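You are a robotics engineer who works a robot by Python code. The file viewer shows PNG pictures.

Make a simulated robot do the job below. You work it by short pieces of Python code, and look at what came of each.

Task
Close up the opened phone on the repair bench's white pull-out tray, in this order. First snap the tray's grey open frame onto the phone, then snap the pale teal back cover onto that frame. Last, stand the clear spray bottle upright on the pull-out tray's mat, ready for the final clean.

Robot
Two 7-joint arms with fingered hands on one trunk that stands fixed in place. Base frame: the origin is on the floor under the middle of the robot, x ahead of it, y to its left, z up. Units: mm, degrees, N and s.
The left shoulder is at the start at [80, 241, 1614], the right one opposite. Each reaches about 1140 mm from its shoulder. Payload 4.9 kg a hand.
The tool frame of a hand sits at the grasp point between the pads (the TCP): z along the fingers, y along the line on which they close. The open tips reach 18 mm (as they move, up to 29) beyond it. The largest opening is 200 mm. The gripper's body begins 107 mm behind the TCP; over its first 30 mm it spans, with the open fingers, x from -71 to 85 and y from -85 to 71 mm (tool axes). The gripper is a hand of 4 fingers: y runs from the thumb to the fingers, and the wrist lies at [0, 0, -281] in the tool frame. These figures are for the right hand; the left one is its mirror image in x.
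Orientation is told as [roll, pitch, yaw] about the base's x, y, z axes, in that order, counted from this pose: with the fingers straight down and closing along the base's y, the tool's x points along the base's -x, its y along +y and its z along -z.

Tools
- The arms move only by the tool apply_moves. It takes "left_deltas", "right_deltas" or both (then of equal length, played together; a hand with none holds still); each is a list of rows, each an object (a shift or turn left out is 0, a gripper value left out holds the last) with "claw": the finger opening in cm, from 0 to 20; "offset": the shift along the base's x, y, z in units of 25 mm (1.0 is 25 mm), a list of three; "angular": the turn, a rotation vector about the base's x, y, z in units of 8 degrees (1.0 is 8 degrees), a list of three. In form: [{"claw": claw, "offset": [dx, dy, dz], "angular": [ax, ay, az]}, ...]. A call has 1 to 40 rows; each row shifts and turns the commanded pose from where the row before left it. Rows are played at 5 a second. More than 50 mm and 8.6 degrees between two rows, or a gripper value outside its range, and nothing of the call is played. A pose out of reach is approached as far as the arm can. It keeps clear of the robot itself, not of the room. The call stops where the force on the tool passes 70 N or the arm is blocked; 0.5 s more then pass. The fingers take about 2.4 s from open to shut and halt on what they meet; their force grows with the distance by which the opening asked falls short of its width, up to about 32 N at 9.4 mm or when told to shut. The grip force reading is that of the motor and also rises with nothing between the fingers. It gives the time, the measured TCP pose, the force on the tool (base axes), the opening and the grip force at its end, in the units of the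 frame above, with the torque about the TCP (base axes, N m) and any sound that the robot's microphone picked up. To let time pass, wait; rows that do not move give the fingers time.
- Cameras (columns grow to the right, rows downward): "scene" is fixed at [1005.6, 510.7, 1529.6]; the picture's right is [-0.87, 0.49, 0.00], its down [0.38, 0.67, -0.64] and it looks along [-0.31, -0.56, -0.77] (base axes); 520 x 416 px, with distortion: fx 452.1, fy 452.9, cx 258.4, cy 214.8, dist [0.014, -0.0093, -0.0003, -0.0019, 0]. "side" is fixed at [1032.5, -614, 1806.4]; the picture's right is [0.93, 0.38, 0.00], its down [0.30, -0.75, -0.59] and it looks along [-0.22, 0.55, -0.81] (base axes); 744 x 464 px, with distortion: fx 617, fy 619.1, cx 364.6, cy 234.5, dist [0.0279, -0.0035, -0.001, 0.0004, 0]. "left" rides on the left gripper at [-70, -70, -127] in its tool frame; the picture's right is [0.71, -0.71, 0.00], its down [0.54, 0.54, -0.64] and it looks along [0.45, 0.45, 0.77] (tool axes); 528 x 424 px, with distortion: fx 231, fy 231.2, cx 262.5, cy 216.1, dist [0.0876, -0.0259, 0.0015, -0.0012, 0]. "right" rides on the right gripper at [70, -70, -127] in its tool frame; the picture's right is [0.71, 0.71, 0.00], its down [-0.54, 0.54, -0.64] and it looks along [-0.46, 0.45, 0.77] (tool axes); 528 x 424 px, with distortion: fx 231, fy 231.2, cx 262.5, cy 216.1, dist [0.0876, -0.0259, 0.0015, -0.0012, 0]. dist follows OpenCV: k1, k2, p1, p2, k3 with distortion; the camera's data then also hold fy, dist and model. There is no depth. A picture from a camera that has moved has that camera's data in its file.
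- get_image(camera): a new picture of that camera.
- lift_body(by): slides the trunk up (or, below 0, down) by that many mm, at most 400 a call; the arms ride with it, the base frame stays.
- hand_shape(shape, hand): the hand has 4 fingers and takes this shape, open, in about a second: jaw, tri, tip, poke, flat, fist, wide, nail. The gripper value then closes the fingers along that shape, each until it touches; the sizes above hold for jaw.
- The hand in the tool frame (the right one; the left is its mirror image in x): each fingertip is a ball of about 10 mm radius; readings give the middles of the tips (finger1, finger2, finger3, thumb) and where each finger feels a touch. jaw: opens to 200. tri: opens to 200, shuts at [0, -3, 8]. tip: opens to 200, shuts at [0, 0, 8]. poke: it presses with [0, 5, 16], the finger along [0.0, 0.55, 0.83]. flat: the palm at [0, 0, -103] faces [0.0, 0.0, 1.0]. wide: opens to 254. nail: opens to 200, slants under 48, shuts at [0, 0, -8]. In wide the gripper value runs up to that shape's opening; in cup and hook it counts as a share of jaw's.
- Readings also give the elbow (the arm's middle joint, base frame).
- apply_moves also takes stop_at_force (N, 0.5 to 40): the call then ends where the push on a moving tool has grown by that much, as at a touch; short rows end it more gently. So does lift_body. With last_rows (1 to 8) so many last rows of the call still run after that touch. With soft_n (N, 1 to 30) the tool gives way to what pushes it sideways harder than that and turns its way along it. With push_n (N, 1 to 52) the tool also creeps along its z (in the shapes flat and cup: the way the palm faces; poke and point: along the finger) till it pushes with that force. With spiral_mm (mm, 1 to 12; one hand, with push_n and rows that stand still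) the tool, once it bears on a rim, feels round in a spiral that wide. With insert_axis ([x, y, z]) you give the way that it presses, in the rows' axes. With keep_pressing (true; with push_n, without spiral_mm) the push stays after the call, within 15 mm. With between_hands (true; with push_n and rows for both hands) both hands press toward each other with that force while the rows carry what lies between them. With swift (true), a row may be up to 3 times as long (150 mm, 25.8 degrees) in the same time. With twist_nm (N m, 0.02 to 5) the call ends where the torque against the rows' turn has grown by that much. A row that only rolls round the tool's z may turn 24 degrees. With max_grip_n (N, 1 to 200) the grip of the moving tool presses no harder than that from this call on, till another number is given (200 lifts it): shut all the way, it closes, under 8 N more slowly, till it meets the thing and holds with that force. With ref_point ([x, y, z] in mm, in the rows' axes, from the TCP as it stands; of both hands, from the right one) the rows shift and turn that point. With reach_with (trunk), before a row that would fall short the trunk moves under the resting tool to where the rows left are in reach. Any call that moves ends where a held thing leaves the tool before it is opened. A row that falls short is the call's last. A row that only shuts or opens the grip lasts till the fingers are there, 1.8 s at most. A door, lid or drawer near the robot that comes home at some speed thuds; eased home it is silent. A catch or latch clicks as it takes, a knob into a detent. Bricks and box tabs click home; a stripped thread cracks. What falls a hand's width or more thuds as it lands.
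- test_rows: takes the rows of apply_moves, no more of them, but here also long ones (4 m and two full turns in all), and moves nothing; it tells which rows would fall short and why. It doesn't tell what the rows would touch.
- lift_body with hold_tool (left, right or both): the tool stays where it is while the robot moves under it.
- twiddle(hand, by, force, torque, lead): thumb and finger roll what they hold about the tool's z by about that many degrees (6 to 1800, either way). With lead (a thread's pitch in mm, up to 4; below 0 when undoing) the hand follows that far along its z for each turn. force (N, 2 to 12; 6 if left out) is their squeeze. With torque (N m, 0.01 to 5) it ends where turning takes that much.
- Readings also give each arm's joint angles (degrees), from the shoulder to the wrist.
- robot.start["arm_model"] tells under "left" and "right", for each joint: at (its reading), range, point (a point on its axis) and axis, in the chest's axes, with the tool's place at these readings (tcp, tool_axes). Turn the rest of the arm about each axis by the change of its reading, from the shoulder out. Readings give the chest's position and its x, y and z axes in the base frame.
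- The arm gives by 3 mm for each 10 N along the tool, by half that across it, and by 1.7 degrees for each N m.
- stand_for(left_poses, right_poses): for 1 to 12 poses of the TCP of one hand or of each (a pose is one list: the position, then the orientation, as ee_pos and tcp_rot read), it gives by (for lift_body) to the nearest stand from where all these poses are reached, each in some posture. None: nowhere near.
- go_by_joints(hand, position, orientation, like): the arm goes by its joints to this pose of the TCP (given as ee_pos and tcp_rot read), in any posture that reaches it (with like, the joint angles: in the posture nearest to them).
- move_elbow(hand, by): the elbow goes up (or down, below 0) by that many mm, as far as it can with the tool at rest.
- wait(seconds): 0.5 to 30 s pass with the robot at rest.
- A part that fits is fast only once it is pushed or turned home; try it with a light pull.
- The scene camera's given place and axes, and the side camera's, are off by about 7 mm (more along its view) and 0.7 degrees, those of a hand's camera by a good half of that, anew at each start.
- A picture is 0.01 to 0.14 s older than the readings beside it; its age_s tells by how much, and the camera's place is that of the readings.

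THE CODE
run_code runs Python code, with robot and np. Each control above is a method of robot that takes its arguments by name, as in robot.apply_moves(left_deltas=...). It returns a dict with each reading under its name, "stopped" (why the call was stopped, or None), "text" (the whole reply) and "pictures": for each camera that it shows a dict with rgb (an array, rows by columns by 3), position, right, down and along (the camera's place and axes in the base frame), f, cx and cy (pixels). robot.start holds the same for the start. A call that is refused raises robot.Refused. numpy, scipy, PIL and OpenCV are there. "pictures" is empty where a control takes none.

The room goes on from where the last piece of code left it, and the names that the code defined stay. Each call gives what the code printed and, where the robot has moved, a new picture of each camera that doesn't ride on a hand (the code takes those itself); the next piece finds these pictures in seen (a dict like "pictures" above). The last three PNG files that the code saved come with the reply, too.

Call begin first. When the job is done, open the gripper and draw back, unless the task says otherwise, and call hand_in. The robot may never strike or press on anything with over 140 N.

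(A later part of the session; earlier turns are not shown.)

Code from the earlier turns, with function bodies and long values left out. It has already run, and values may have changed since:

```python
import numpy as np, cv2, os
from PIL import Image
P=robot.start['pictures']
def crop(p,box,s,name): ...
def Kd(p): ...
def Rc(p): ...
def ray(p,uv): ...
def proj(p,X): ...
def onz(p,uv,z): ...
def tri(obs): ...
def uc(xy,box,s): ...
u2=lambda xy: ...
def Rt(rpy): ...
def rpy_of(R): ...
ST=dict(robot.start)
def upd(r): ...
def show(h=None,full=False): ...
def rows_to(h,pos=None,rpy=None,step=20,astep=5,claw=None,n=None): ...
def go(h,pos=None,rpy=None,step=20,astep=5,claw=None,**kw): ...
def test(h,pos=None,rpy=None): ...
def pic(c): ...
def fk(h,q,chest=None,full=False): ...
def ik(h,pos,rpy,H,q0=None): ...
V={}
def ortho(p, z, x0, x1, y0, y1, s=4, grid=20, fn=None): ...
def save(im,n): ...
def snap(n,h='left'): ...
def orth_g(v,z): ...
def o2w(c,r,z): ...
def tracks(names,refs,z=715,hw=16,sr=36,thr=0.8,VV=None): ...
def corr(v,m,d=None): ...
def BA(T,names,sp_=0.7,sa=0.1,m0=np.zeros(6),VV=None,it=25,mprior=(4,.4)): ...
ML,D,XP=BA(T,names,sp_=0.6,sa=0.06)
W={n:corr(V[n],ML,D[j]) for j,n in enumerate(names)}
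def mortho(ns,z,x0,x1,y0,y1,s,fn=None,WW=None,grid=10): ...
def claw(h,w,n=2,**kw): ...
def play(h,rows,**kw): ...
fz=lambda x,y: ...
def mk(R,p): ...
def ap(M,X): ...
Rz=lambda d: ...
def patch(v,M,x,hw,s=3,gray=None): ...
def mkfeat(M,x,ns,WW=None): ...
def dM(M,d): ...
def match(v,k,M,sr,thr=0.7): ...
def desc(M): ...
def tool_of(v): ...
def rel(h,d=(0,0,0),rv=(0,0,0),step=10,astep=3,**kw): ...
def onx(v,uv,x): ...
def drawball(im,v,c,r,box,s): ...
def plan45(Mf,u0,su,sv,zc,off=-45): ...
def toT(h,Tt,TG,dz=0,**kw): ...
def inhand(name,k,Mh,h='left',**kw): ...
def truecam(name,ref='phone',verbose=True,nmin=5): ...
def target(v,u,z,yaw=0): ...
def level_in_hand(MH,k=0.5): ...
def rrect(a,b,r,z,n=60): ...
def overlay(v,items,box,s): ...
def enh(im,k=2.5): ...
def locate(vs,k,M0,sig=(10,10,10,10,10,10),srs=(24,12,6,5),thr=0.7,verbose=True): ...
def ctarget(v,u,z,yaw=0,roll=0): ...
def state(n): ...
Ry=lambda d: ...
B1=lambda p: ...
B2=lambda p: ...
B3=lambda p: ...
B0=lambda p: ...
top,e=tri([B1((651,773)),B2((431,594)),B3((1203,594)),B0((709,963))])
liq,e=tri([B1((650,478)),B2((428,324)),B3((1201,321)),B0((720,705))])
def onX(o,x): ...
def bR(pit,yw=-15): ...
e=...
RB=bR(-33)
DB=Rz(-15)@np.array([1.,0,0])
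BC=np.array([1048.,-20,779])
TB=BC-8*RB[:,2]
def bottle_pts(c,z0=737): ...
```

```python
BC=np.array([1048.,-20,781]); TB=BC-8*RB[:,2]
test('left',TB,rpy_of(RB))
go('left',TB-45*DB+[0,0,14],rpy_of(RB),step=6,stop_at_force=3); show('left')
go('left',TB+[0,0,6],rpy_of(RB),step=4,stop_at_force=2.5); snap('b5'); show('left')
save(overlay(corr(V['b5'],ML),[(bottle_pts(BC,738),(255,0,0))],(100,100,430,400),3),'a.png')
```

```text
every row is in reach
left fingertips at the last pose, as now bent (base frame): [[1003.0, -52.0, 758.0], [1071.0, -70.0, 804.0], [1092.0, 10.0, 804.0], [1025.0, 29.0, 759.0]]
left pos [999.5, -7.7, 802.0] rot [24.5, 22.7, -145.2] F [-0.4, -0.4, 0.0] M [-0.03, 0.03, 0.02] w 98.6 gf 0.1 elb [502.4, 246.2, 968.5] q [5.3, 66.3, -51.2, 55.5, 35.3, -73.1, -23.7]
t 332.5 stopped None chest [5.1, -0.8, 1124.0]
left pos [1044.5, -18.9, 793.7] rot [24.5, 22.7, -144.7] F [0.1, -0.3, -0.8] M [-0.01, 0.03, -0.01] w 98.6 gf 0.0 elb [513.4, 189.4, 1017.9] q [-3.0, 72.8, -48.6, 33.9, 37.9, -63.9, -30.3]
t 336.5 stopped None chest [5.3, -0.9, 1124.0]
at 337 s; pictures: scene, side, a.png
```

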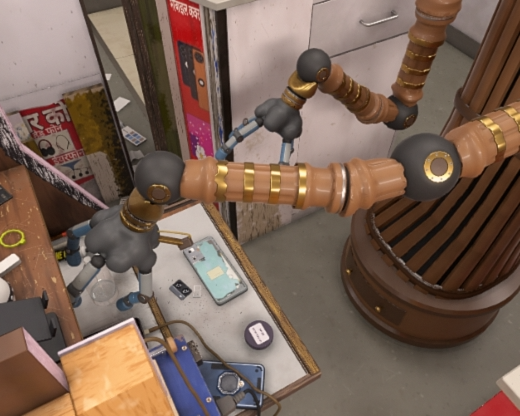

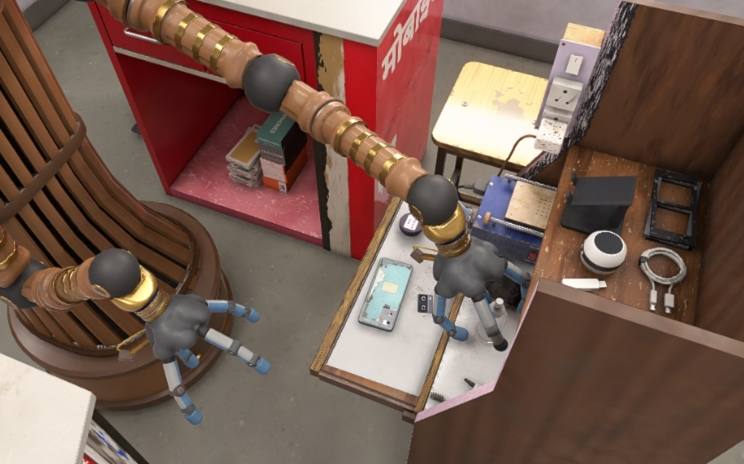

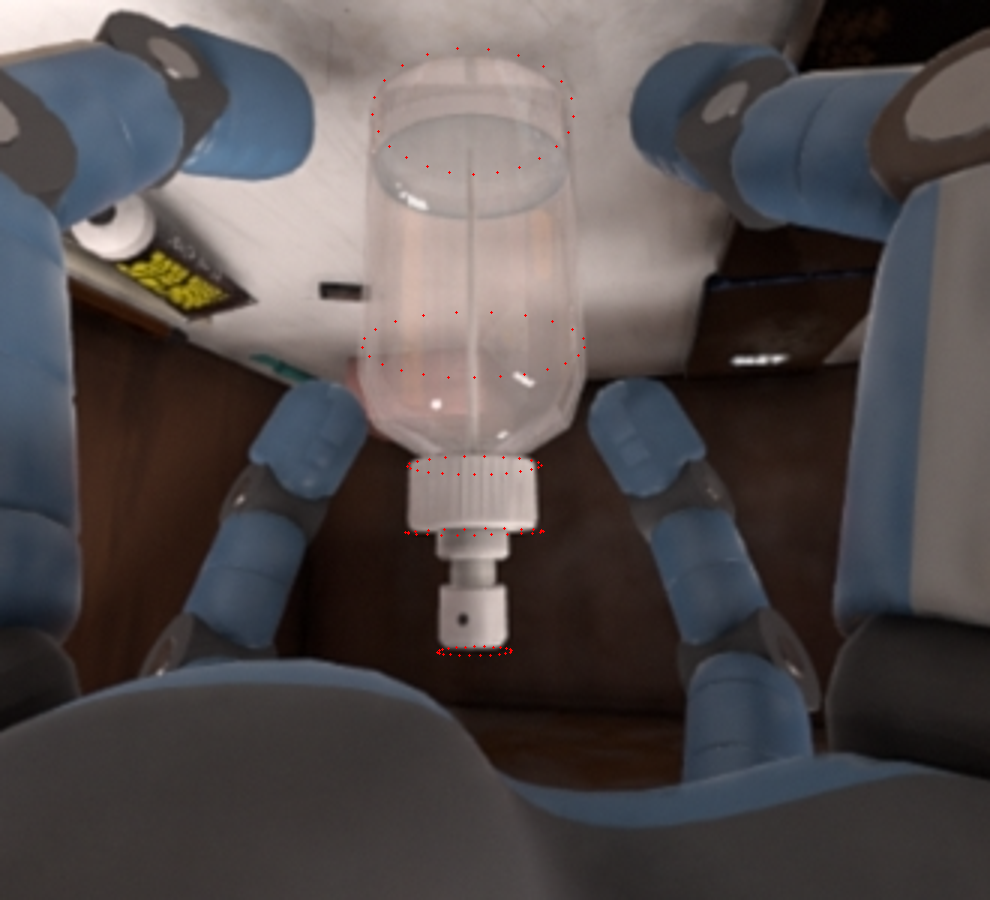

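```python
go('left',TB+1.0*DB,rpy_of(RB),step=2,stop_at_force=2.5)
r=play('left',[{'claw':7.2}]+[{}]*2,max_grip_n=7); print(ST['left_gripper_width'],ST['left_finger_force'])
r=play('left',[{'claw':4.0}]+[{}]*4,max_grip_n=7); snap('b6'); show('left'); print(ST['left_fingertips'],ST['left_touch'],ST['left_mean force'])
save(overlay(corr(V['b6'],ML),[(bottle_pts(BC+DB,738),(255,0,0))],(100,100,430,400),3),'a.png')
```

```text
73.2 0.0
  >> left_touch: [[-29.9, -0.3, 10.6], [0.8, 28.1, 5.0], [27.9, -0.8, 4.7], [-1.4, -29.8, 9.4]]
left pos [1044.8, -18.4, 787.5] rot [24.9, 23.0, -145.0] F [-0.5, -0.2, -0.1] M [0.0, -0.01, -0.01] w 57.5 gf 6.9 elb [513.0, 189.6, 1012.8] q [-2.8, 72.2, -48.5, 34.2, 37.9, -63.2, -30.8]
t 341.6 stopped None chest [4.6, -0.7, 1124.1]
[[-37.4, 0.0, 6.1], [0.0, 34.8, 8.0], [34.5, -1.0, 7.5], [0.4, -36.6, 6.8]] [[-30.5, 0.0, 10.3], [0.9, 27.9, 5.0], [28.3, -1.2, 4.5], [-2.4, -30.2, 9.2]] [0.12, -0.22, -0.13]
at 342 s; pictures: scene, side, a.png
```

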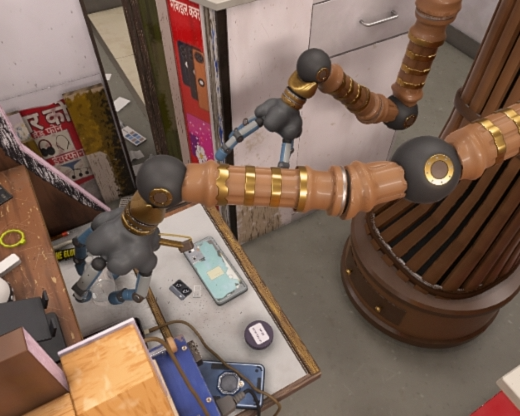

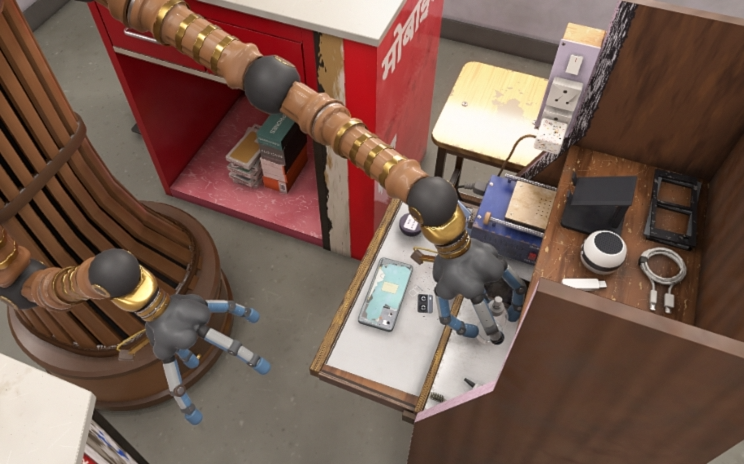

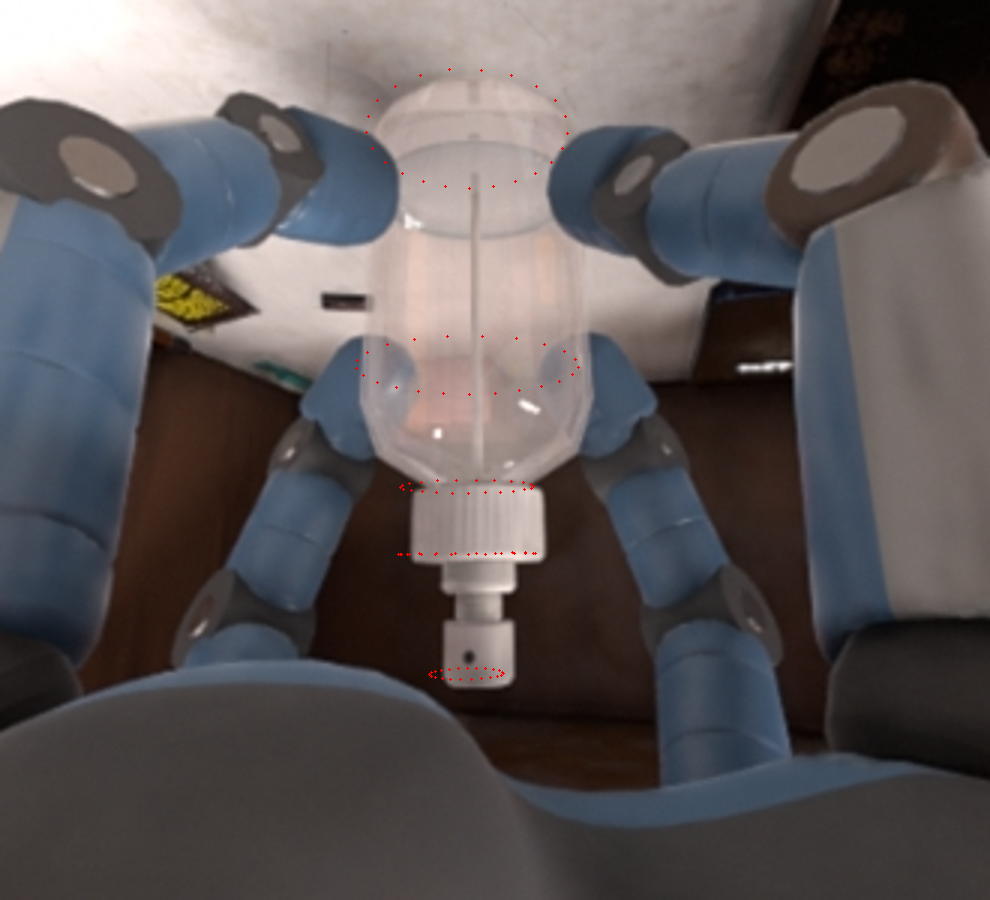

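```python
rel('left',[-2,0.5,12],step=2.5); snap('b7'); show('left'); print(ST['left_touch'],ST['left_mean force'])
save(np.hstack([np.array(Image.fromarray(V[n]['rgb']).crop((190,110,330,350)).resize((560,960),Image.BICUBIC)) for n in('b6','b7')]),'a.png')
```

```text
>> left_touch: [[-29.8, 0.4, 9.9], [1.2, 27.8, 4.9], [27.5, -0.2, 4.3], [-2.2, -30.4, 9.5]]
left pos [1044.0, -19.3, 799.8] rot [24.9, 23.0, -145.0] F [0.5, -0.1, -0.6] M [0.01, -0.05, -0.03] w 57.5 gf 7.0 elb [515.0, 190.8, 1015.7] q [-2.3, 72.4, -48.4, 35.9, 37.7, -64.7, -30.3]
t 343.6 stopped None chest [4.6, -0.7, 1124.1]
[[-29.9, 0.2, 9.5], [1.7, 27.5, 4.8], [28.2, -0.9, 4.4], [-2.0, -30.4, 9.0]] [-0.01, -0.51, -0.92]
at 344 s; pictures: scene, side, a.png
```

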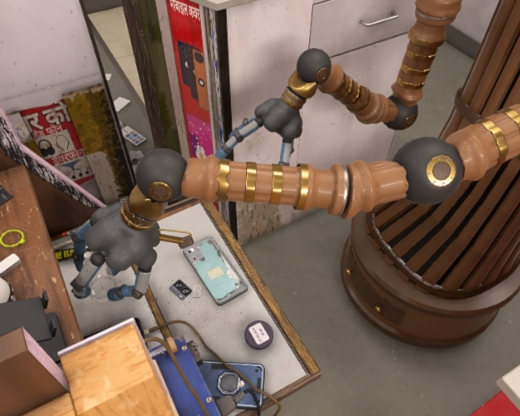

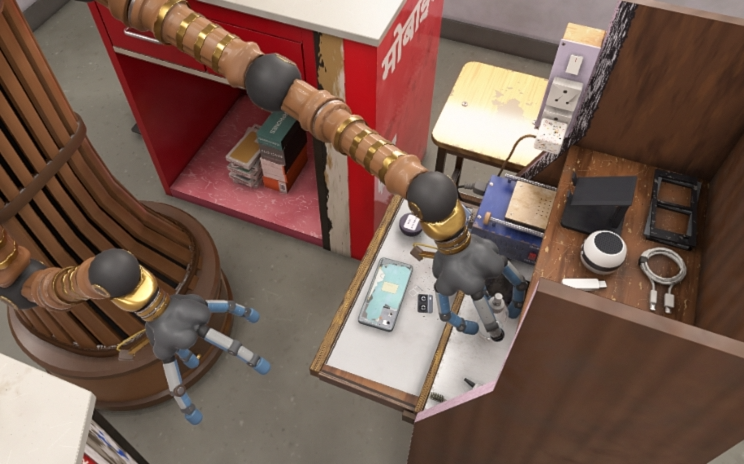

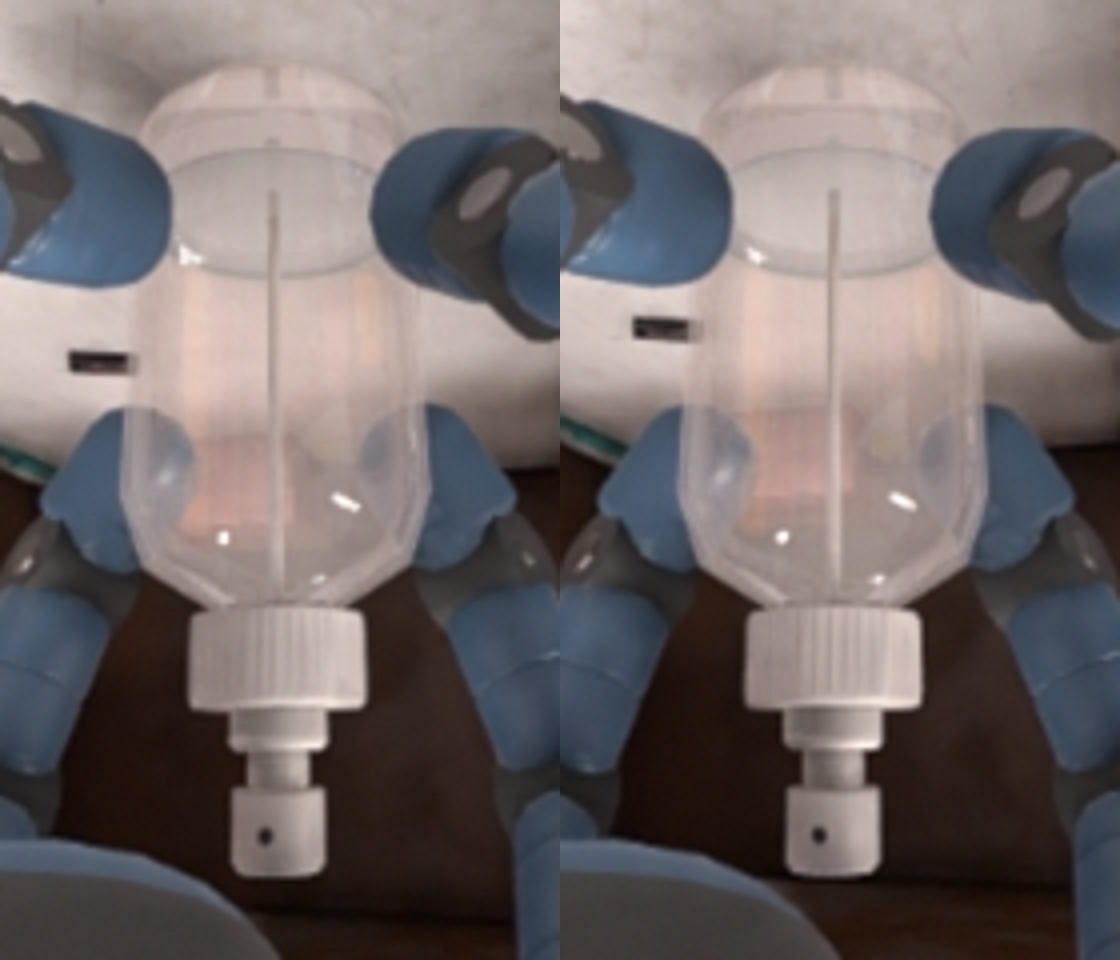

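```python
rel('left',[-40,10,10],step=6,stop_at_force=4); rel('left',[-110,10,5],step=10)
RB2=bR(-31); PL=np.array([885.,-127,700+43]); TP=PL-8*RB2[:,2]
go('left',TP+[0,0,60],rpy_of(RB2),step=10,astep=1); go('left',TP+[0,0,22],rpy_of(RB2),step=5,stop_at_force=3); snap('b8'); show(); print(ST['left_touch'],ST['left_mean force'])
V['r1']=pic('right'); crop(V['r1'],(0,0,528,424),2,'b.png')
save(overlay(corr(V['b8'],ML),[(bottle_pts(PL,722),(255,0,0))],(100,70,430,370),3),'a.png')
```

```text
>> left_touch: [[-30.7, -1.9, 10.6], [2.0, 28.0, 4.7], [27.6, 0.7, 3.5], [-2.3, -29.8, 9.3]]
  >> left_touch: [[-29.8, -1.2, 10.8], [1.6, 28.5, 5.3], [28.1, -0.3, 3.8], [-1.7, -29.5, 9.0]]
  >> left_touch: [[-29.1, -0.6, 10.0], [1.2, 27.7, 5.3], [27.9, -0.3, 4.1], [-1.8, -28.6, 10.0]]
  >> left_touch: [[-28.3, -0.2, 9.5], [1.3, 29.5, 5.5], [28.4, -0.3, 4.1], [-1.4, -28.6, 8.9]]
left pos [882.3, -125.6, 771.2] rot [22.9, 21.4, -145.5] F [0.0, 0.3, -0.9] M [-0.02, -0.02, 0.02] w 56.3 gf 6.9 elb [477.8, 216.4, 916.8] q [1.7, 59.1, -55.4, 72.2, 28.7, -83.1, -8.1]
right pos [590.7, -249.4, 695.6] rot [0.3, -35.1, -0.2] F [-0.3, -0.4, -0.2] M [-0.02, 0.04, -0.02] w 200.1 gf 0.1 elb [93.5, -242.2, 676.8] q [3.0, -3.4, -1.7, 136.2, 0.8, -97.5, -90.9]
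t 354.9 stopped None chest [3.7, -0.8, 1126.0]
[[-29.6, 0.5, 10.5], [1.6, 28.8, 5.5], [28.2, -0.2, 3.3], [-1.2, -28.5, 8.8]] [-0.11, 0.37, -0.28]
at 355 s; pictures: scene, side, b.png, a.png
```

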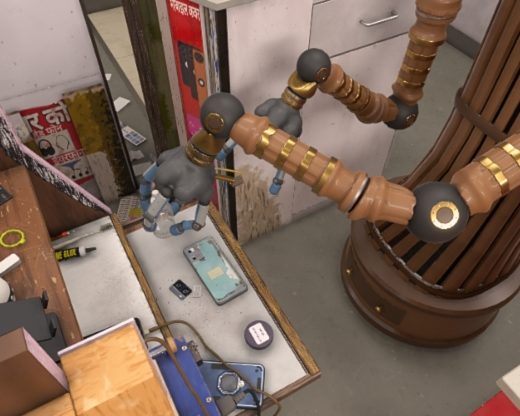

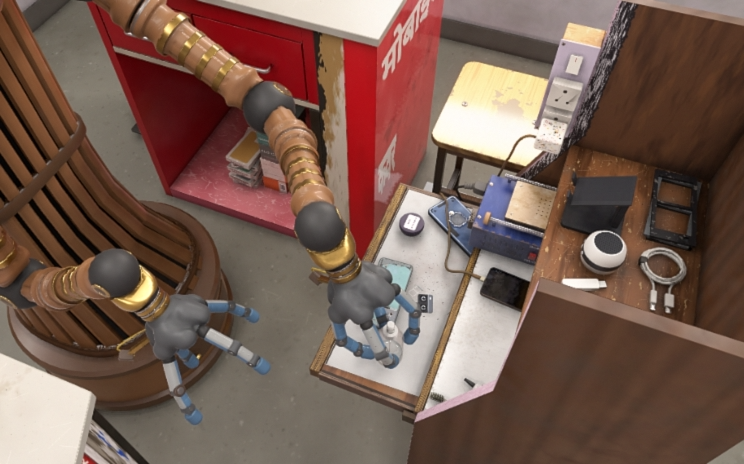

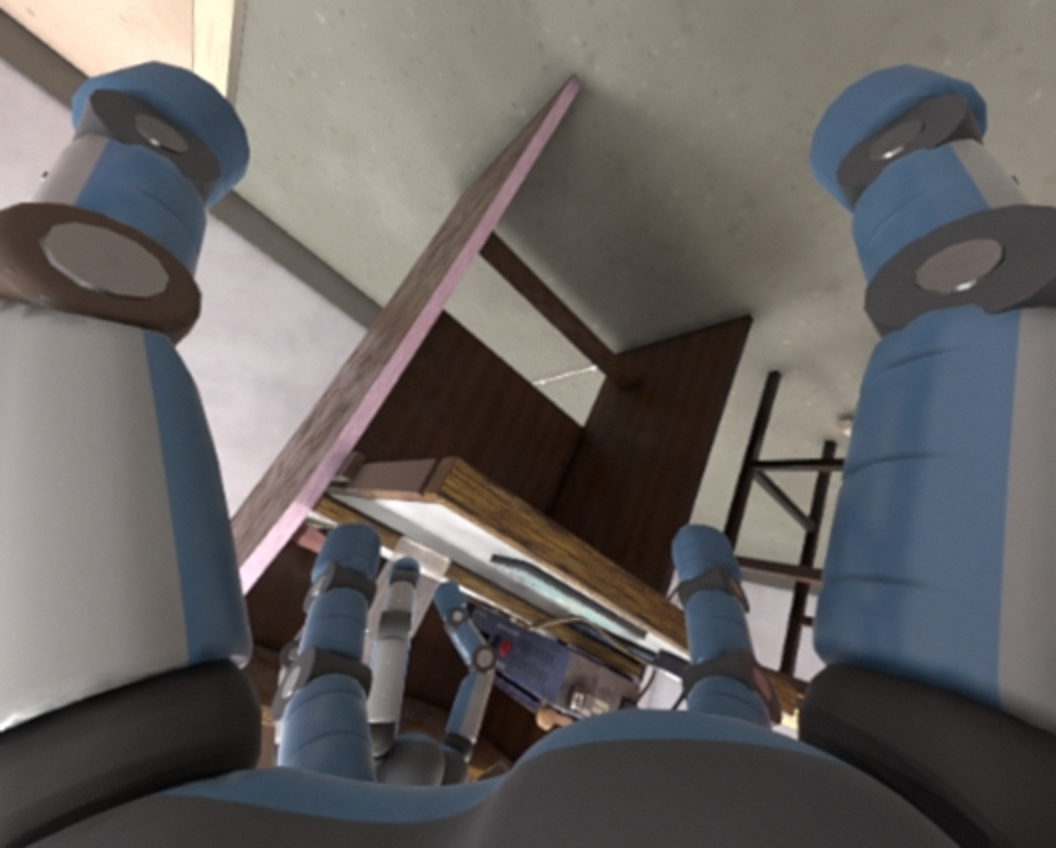

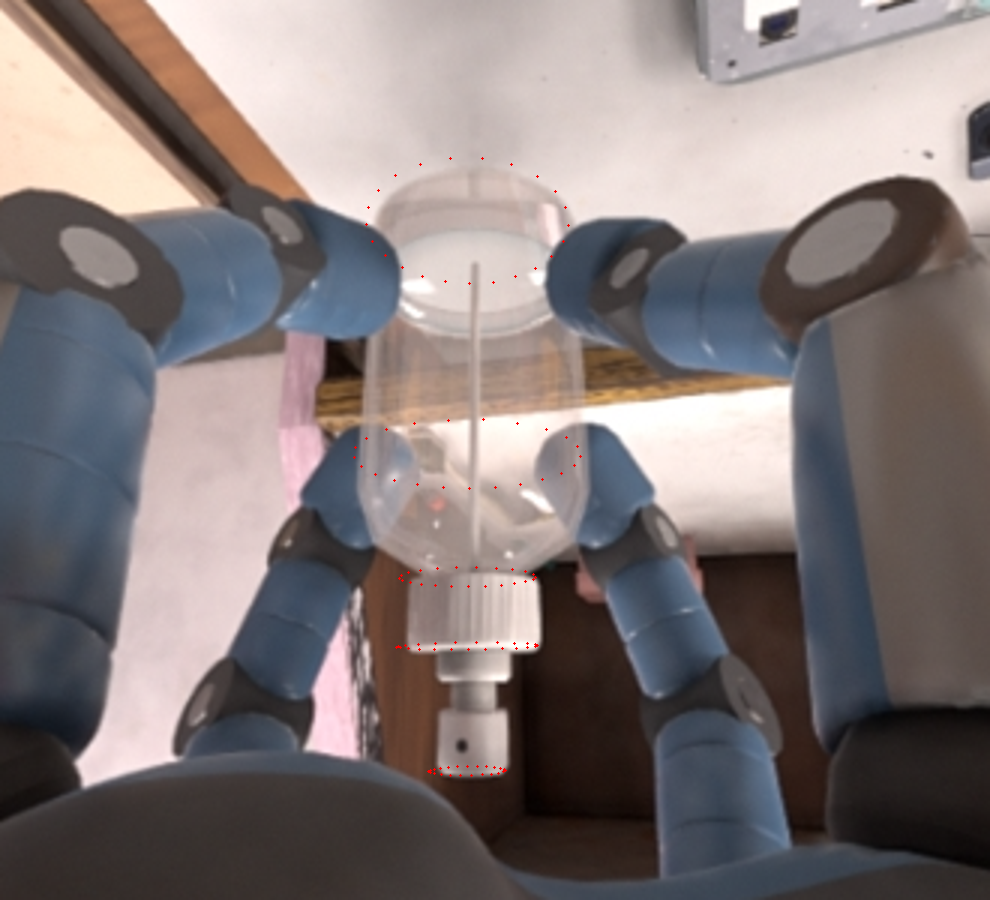

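```python
rel('left',[0,0,-15],step=3,stop_at_force=2.5)
r=play('left',[{'offset':[0,0,-0.6/25]}]*25,stop_at_force=2.2); snap('b9'); show('left'); print(ST['left_mean force'])
save(overlay(corr(V['b9'],ML),[(bottle_pts(PL,700),(255,0,0))],(100,70,430,370),3),'a.png')
```

```text
>> left_touch: [[-29.0, 0.2, 9.7], [0.3, 29.4, 5.0], [28.0, -0.5, 3.9], [-2.4, -29.4, 8.6]]
  >> left_touch: [[-29.3, 0.6, 10.2], [1.2, 28.7, 5.4], [28.6, -0.3, 3.5], [-1.6, -29.0, 9.1]]
STOPPED stopped in row 12 (left hand): the force on the tool changed by as much as was asked; the commanded pose now lies on the row's line, as far along as the tool got
left pos [881.9, -124.1, 750.7] rot [22.8, 21.4, -145.5] F [0.3, -0.5, 0.6] M [0.0, 0.01, 0.03] w 56.0 gf 6.8 elb [473.1, 222.7, 910.9] q [2.1, 58.4, -57.1, 71.5, 28.8, -81.2, -7.5]
t 359.8 stopped None chest [3.9, 0.4, 1123.8]
[-0.09, 0.09, 0.93]
at 360 s; pictures: scene, side, a.png
```

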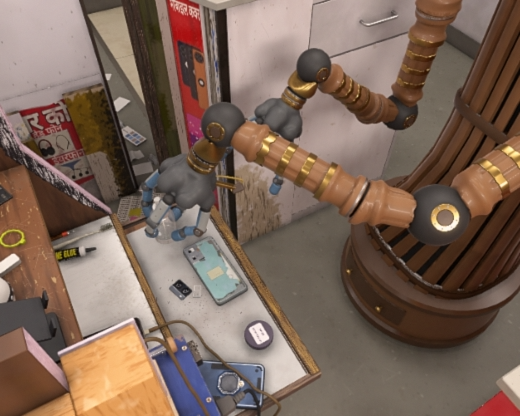

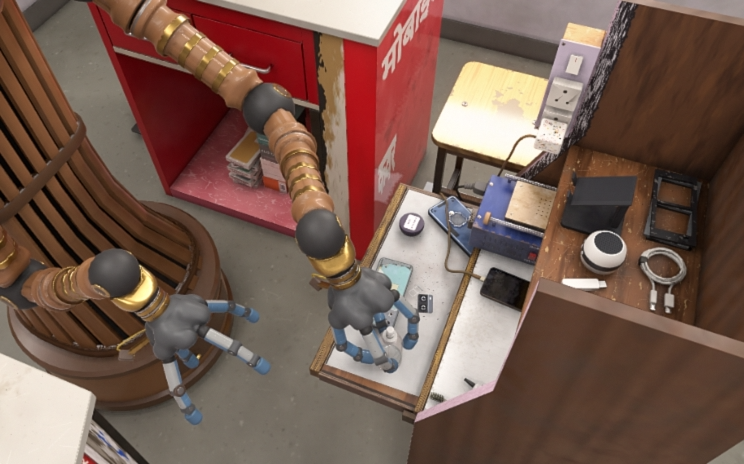

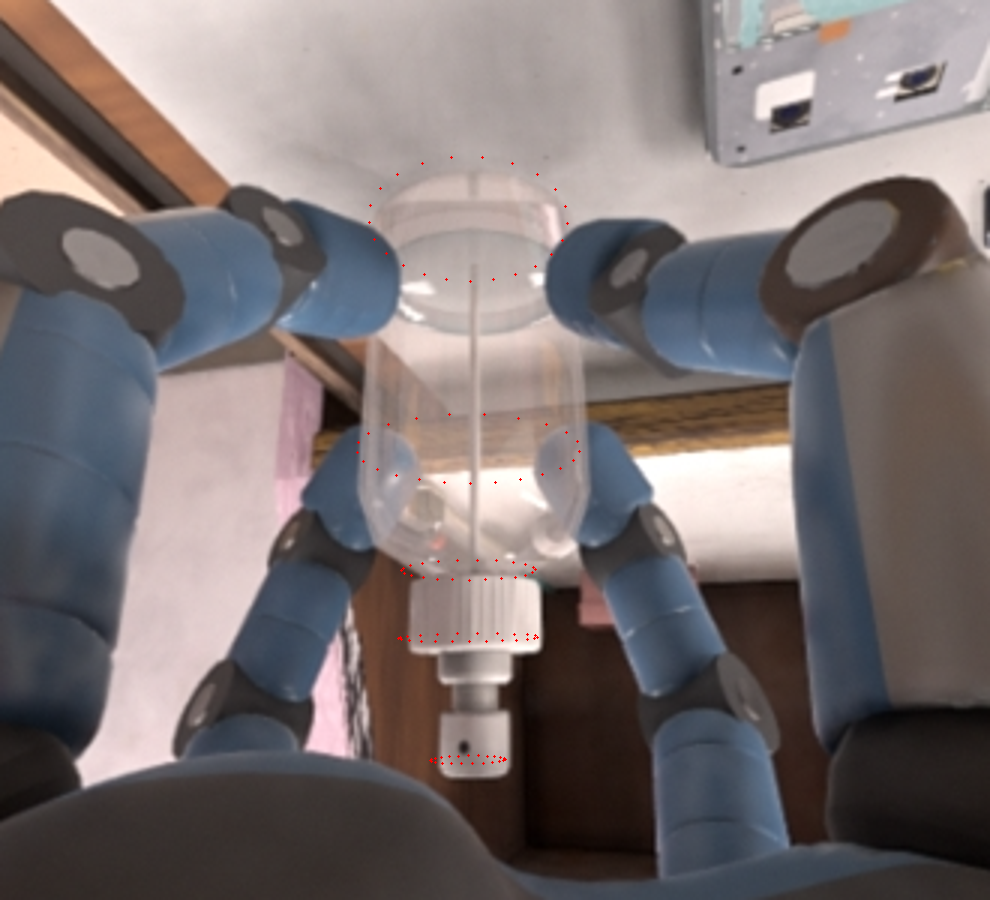

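```python
play('left',[{'claw':6.2},{},{},{'claw':6.8},{},{'claw':8.0},{},{}]); print(ST['left_gripper_width'],ST.get('left_touch'))
rel('left',[0,0,6],step=3,stop_at_force=2); claw('left',100,n=3); snap('b10')
rel('left',-45*DB+[0,0,20],step=5,stop_at_force=2); rel('left',-60*DB+[0,0,45],step=10,stop_at_force=3); snap('b11'); show('left')
save(overlay(corr(V['b10'],ML),[(bottle_pts(PL,700),(255,0,0))],(100,70,430,370),3),'a.png')
save(overlay(corr(V['b11'],ML),[(bottle_pts(PL,700),(255,0,0))],(80,0,480,320),3),'b.png')
```

```text
79.3 [[-28.9, -0.5, 10.5], [1.6, 28.8, 6.0], [27.9, -0.1, 5.4], [-1.5, -29.7, 9.1]]
left pos [780.9, -95.8, 821.6] rot [22.9, 21.4, -145.7] F [0.5, 0.3, -0.9] M [-0.01, 0.0, 0.01] w 99.3 gf 0.0 elb [457.8, 269.6, 883.6] q [9.4, 54.6, -58.0, 96.4, 28.4, -98.3, -1.8]
t 371.1 stopped None chest [3.7, 0.5, 1124.2]
at 371 s; pictures: scene, side, a.png, b.png
```

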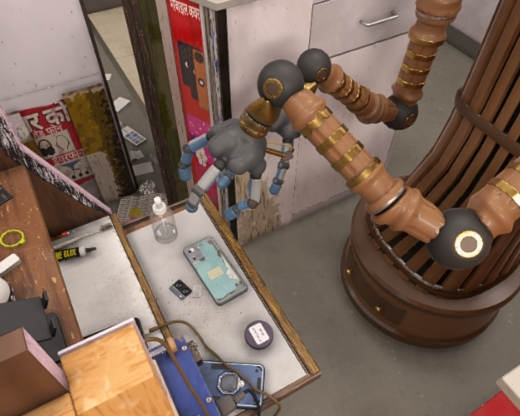

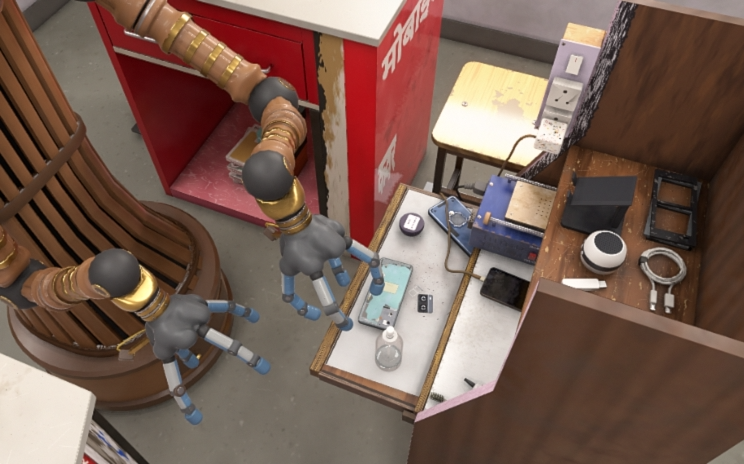

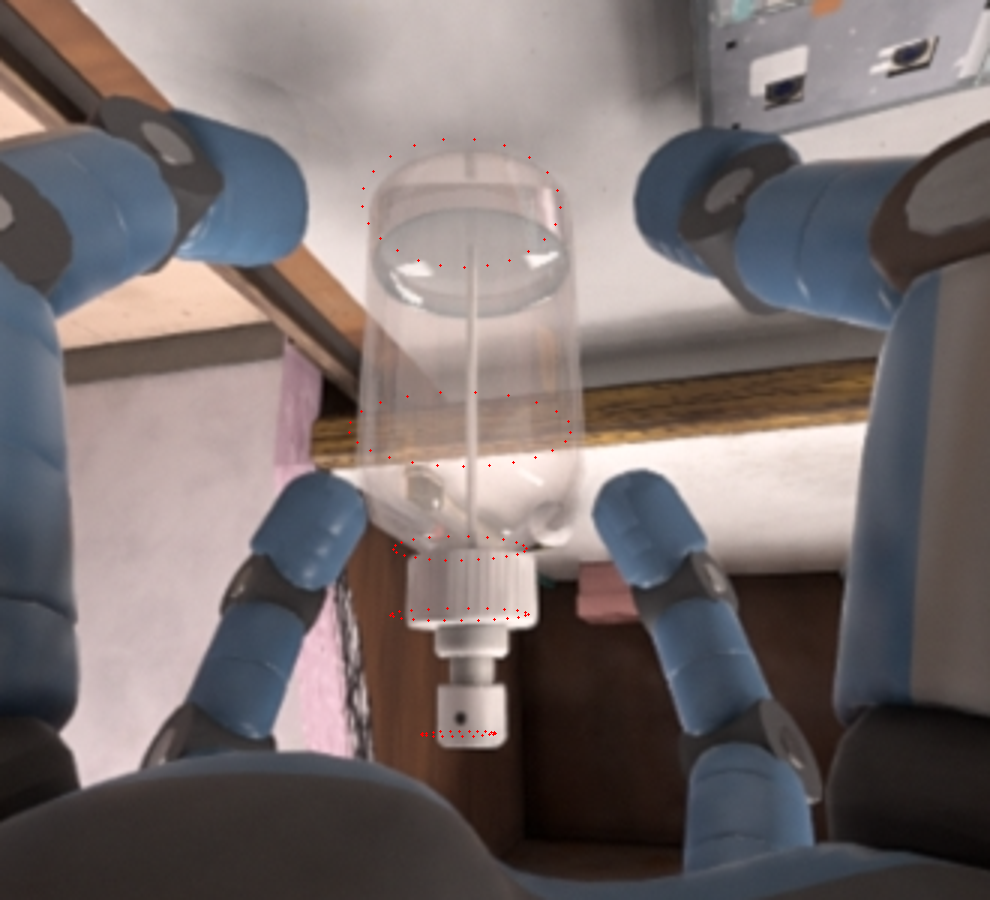

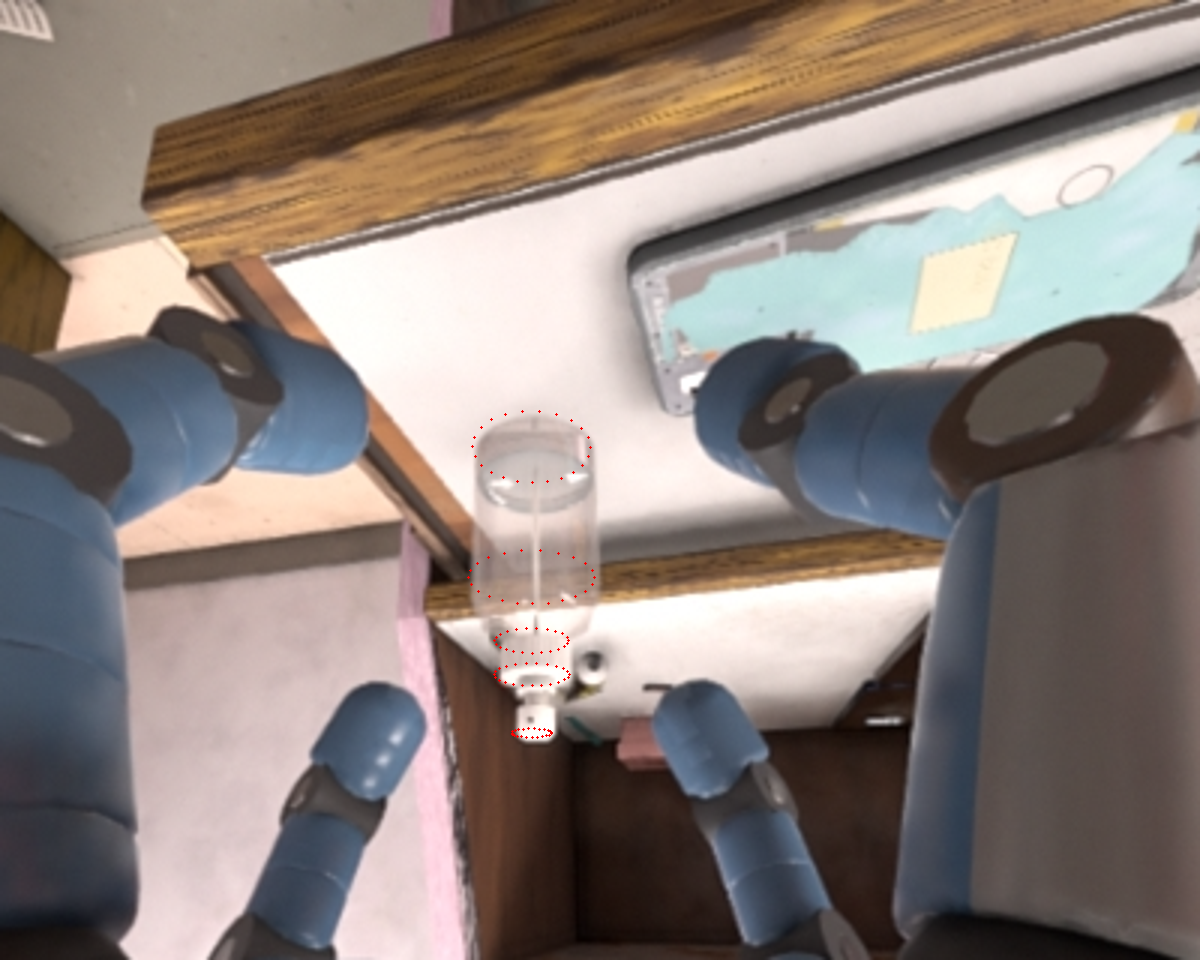

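```python
go('left',[770,10,815],rpy_of(bR(-31,0)),step=12,astep=2); claw('left',190); snap('z1')
crop(V['z1'],(110,20,420,200),5,'a.png')
go('left',[660,90,830],rpy_of(bR(-38,-10)),step=12,astep=2); upd(robot.wait(seconds=2)); show()
A=pic('side');Bs=pic('scene')
f=lambda p,b,s:np.array(Image.fromarray(p['rgb']).crop(b).resize(((b[2]-b[0])*s,(b[3]-b[1])*s),Image.BICUBIC))
save(np.hstack([f(P['side'],(300,130,560,430),3),f(A,(300,130,560,430),3)]),'b.png')
save(np.hstack([f(P['scene'],(40,180,330,416),3),f(Bs,(40,180,330,416),3)]),'c.png')
```

```text
STOPPED stopped in row 12 (left hand): the arm was blocked (forearm on something outside); the commanded pose is now the measured one
left pos [661.9, 87.4, 828.7] rot [29.1, 26.0, -138.0] F [0.0, 0.0, -0.2] M [-0.02, 0.0, 0.01] w 188.2 gf 0.1 elb [328.7, 391.8, 786.5] q [38.7, 38.4, -67.7, 131.1, 20.1, -107.0, -6.3]
right pos [590.8, -247.0, 695.7] rot [0.3, -35.1, -0.1] F [-0.8, 0.0, -0.1] M [0.01, -0.03, 0.01] w 200.1 gf 0.1 elb [96.5, -242.5, 675.4] q [2.9, -3.2, -1.7, 136.1, 0.8, -97.6, -90.9]
t 380.6 stopped None chest [3.4, 0.1, 1123.8]
at 381 s; pictures: scene, side, a.png, b.png, c.png
```

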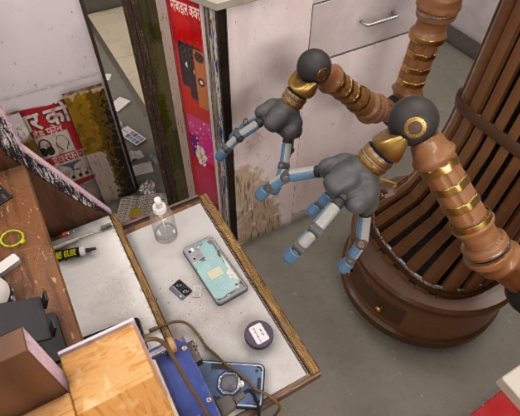

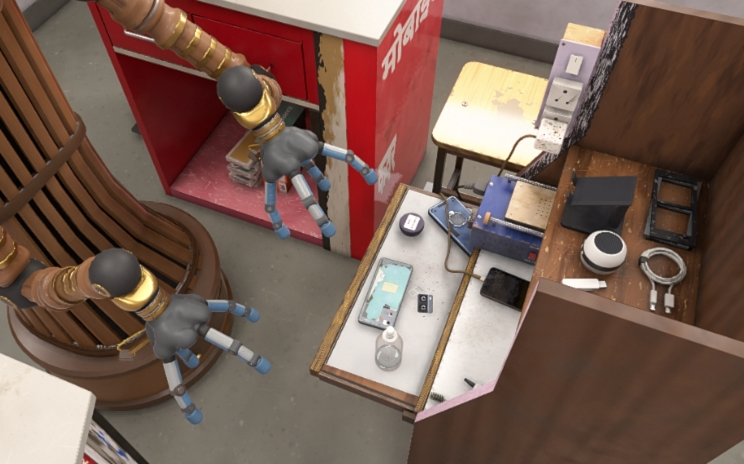

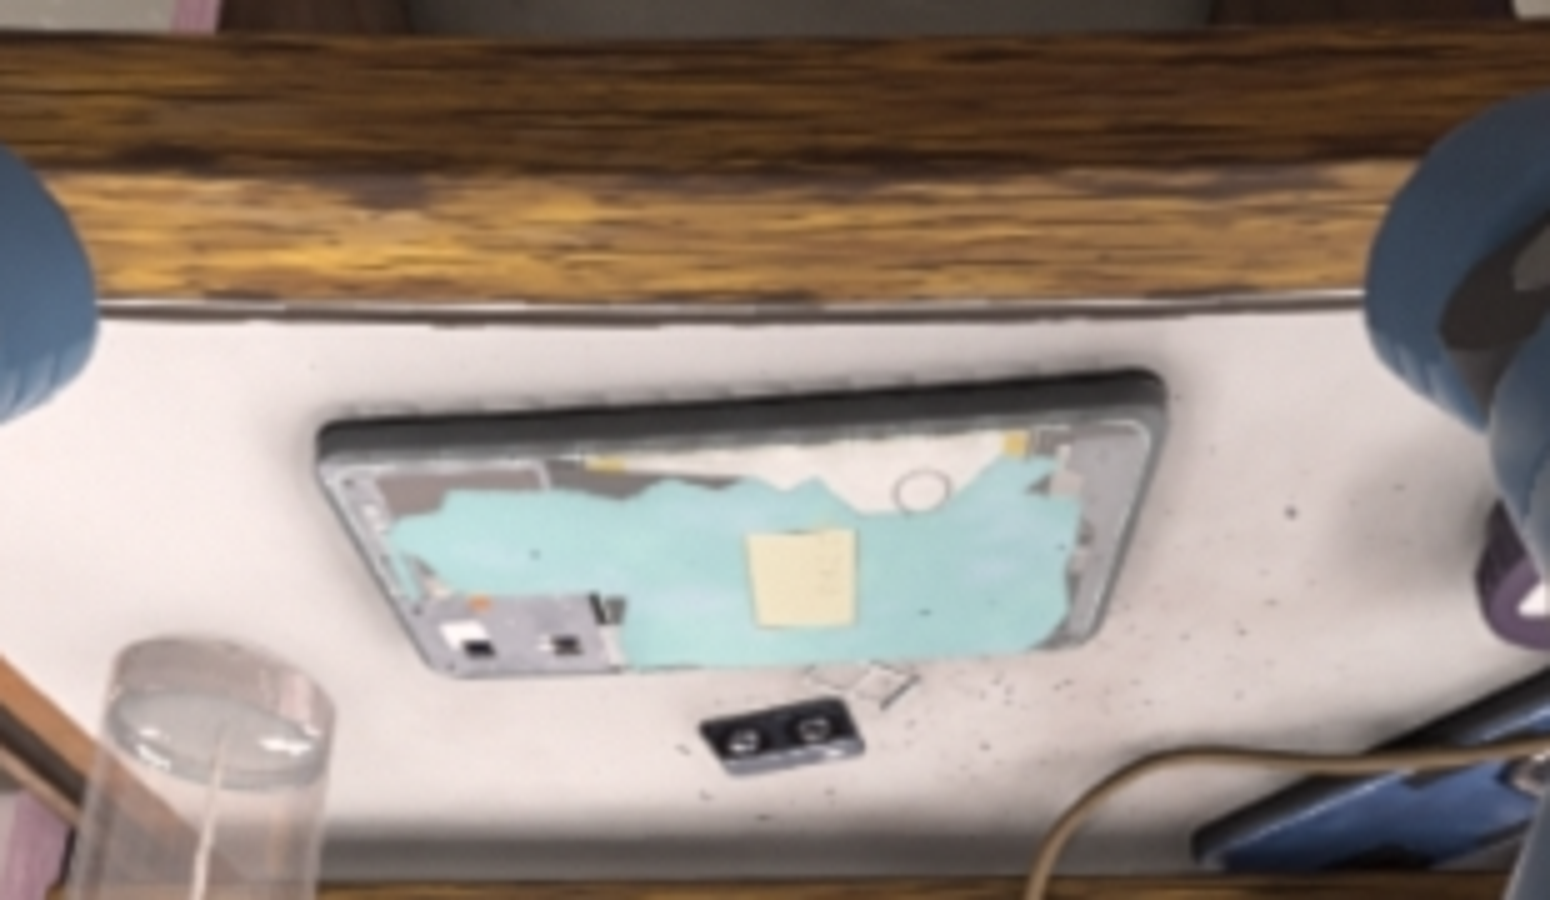

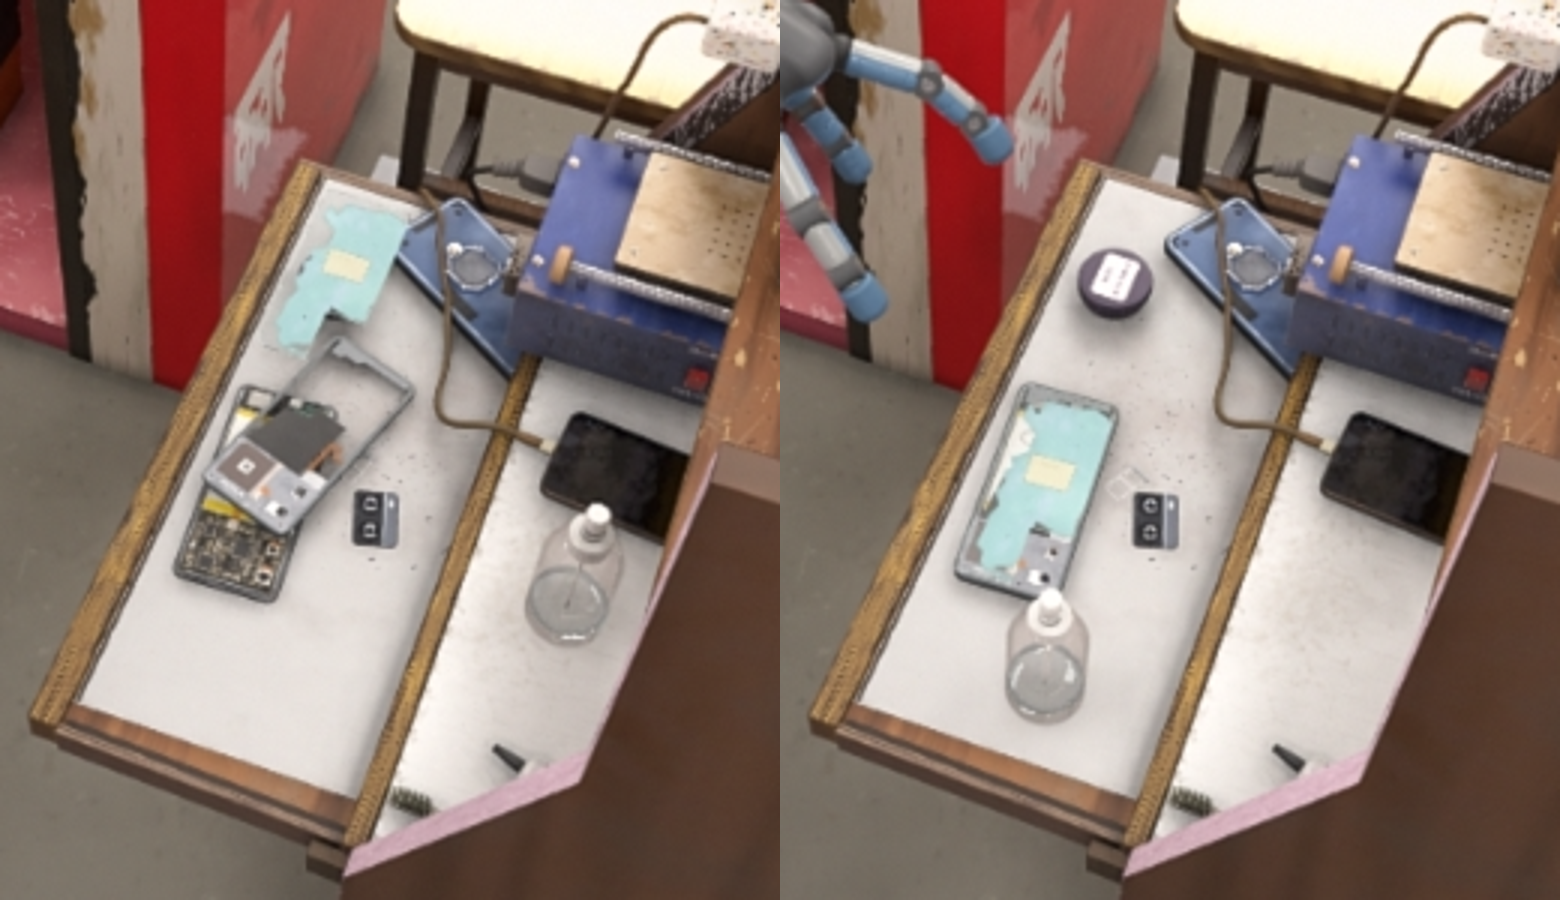

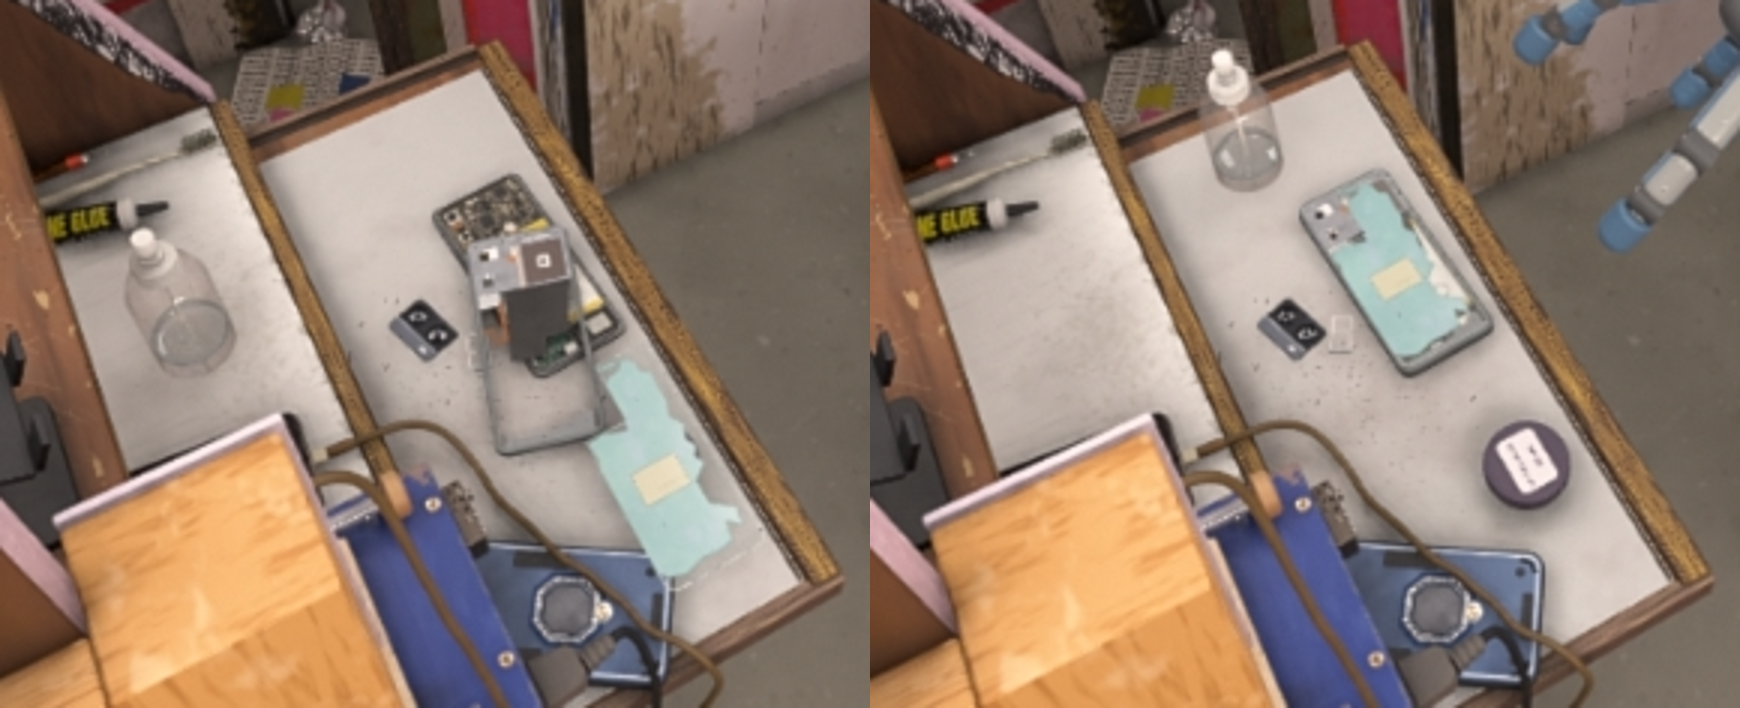

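```python
rel('left',[25,-25,0],step=5); show('left')
r=upd(robot.move_elbow(hand='left',by=-40)); print(r['stopped']); show('left')
upd(robot.wait(seconds=1)); A=pic('side')
save(np.hstack([f(P['side'],(80,0,440,260),2),f(A,(80,0,440,260),2)]),'b.png')
```

```text
left pos [686.3, 63.4, 829.3] rot [29.1, 26.0, -138.1] F [-0.7, -0.3, -0.4] M [0.03, 0.01, 0.01] w 188.2 gf 0.1 elb [353.3, 376.6, 797.5] q [33.7, 40.7, -65.8, 126.3, 20.0, -105.4, -4.7]
t 382.6 stopped None chest [3.5, -0.4, 1124.7]
None
left pos [687.6, 61.7, 830.8] rot [29.0, 25.9, -138.4] F [0.2, 0.1, 0.0] M [0.01, -0.01, -0.01] w 188.2 gf 0.2 elb [331.2, 329.4, 759.3] q [26.2, 32.8, -54.3, 126.2, 13.3, -108.1, -14.5]
t 383.6 stopped None chest [3.7, -0.2, 1125.6]
at 385 s; pictures: scene, side, b.png
```

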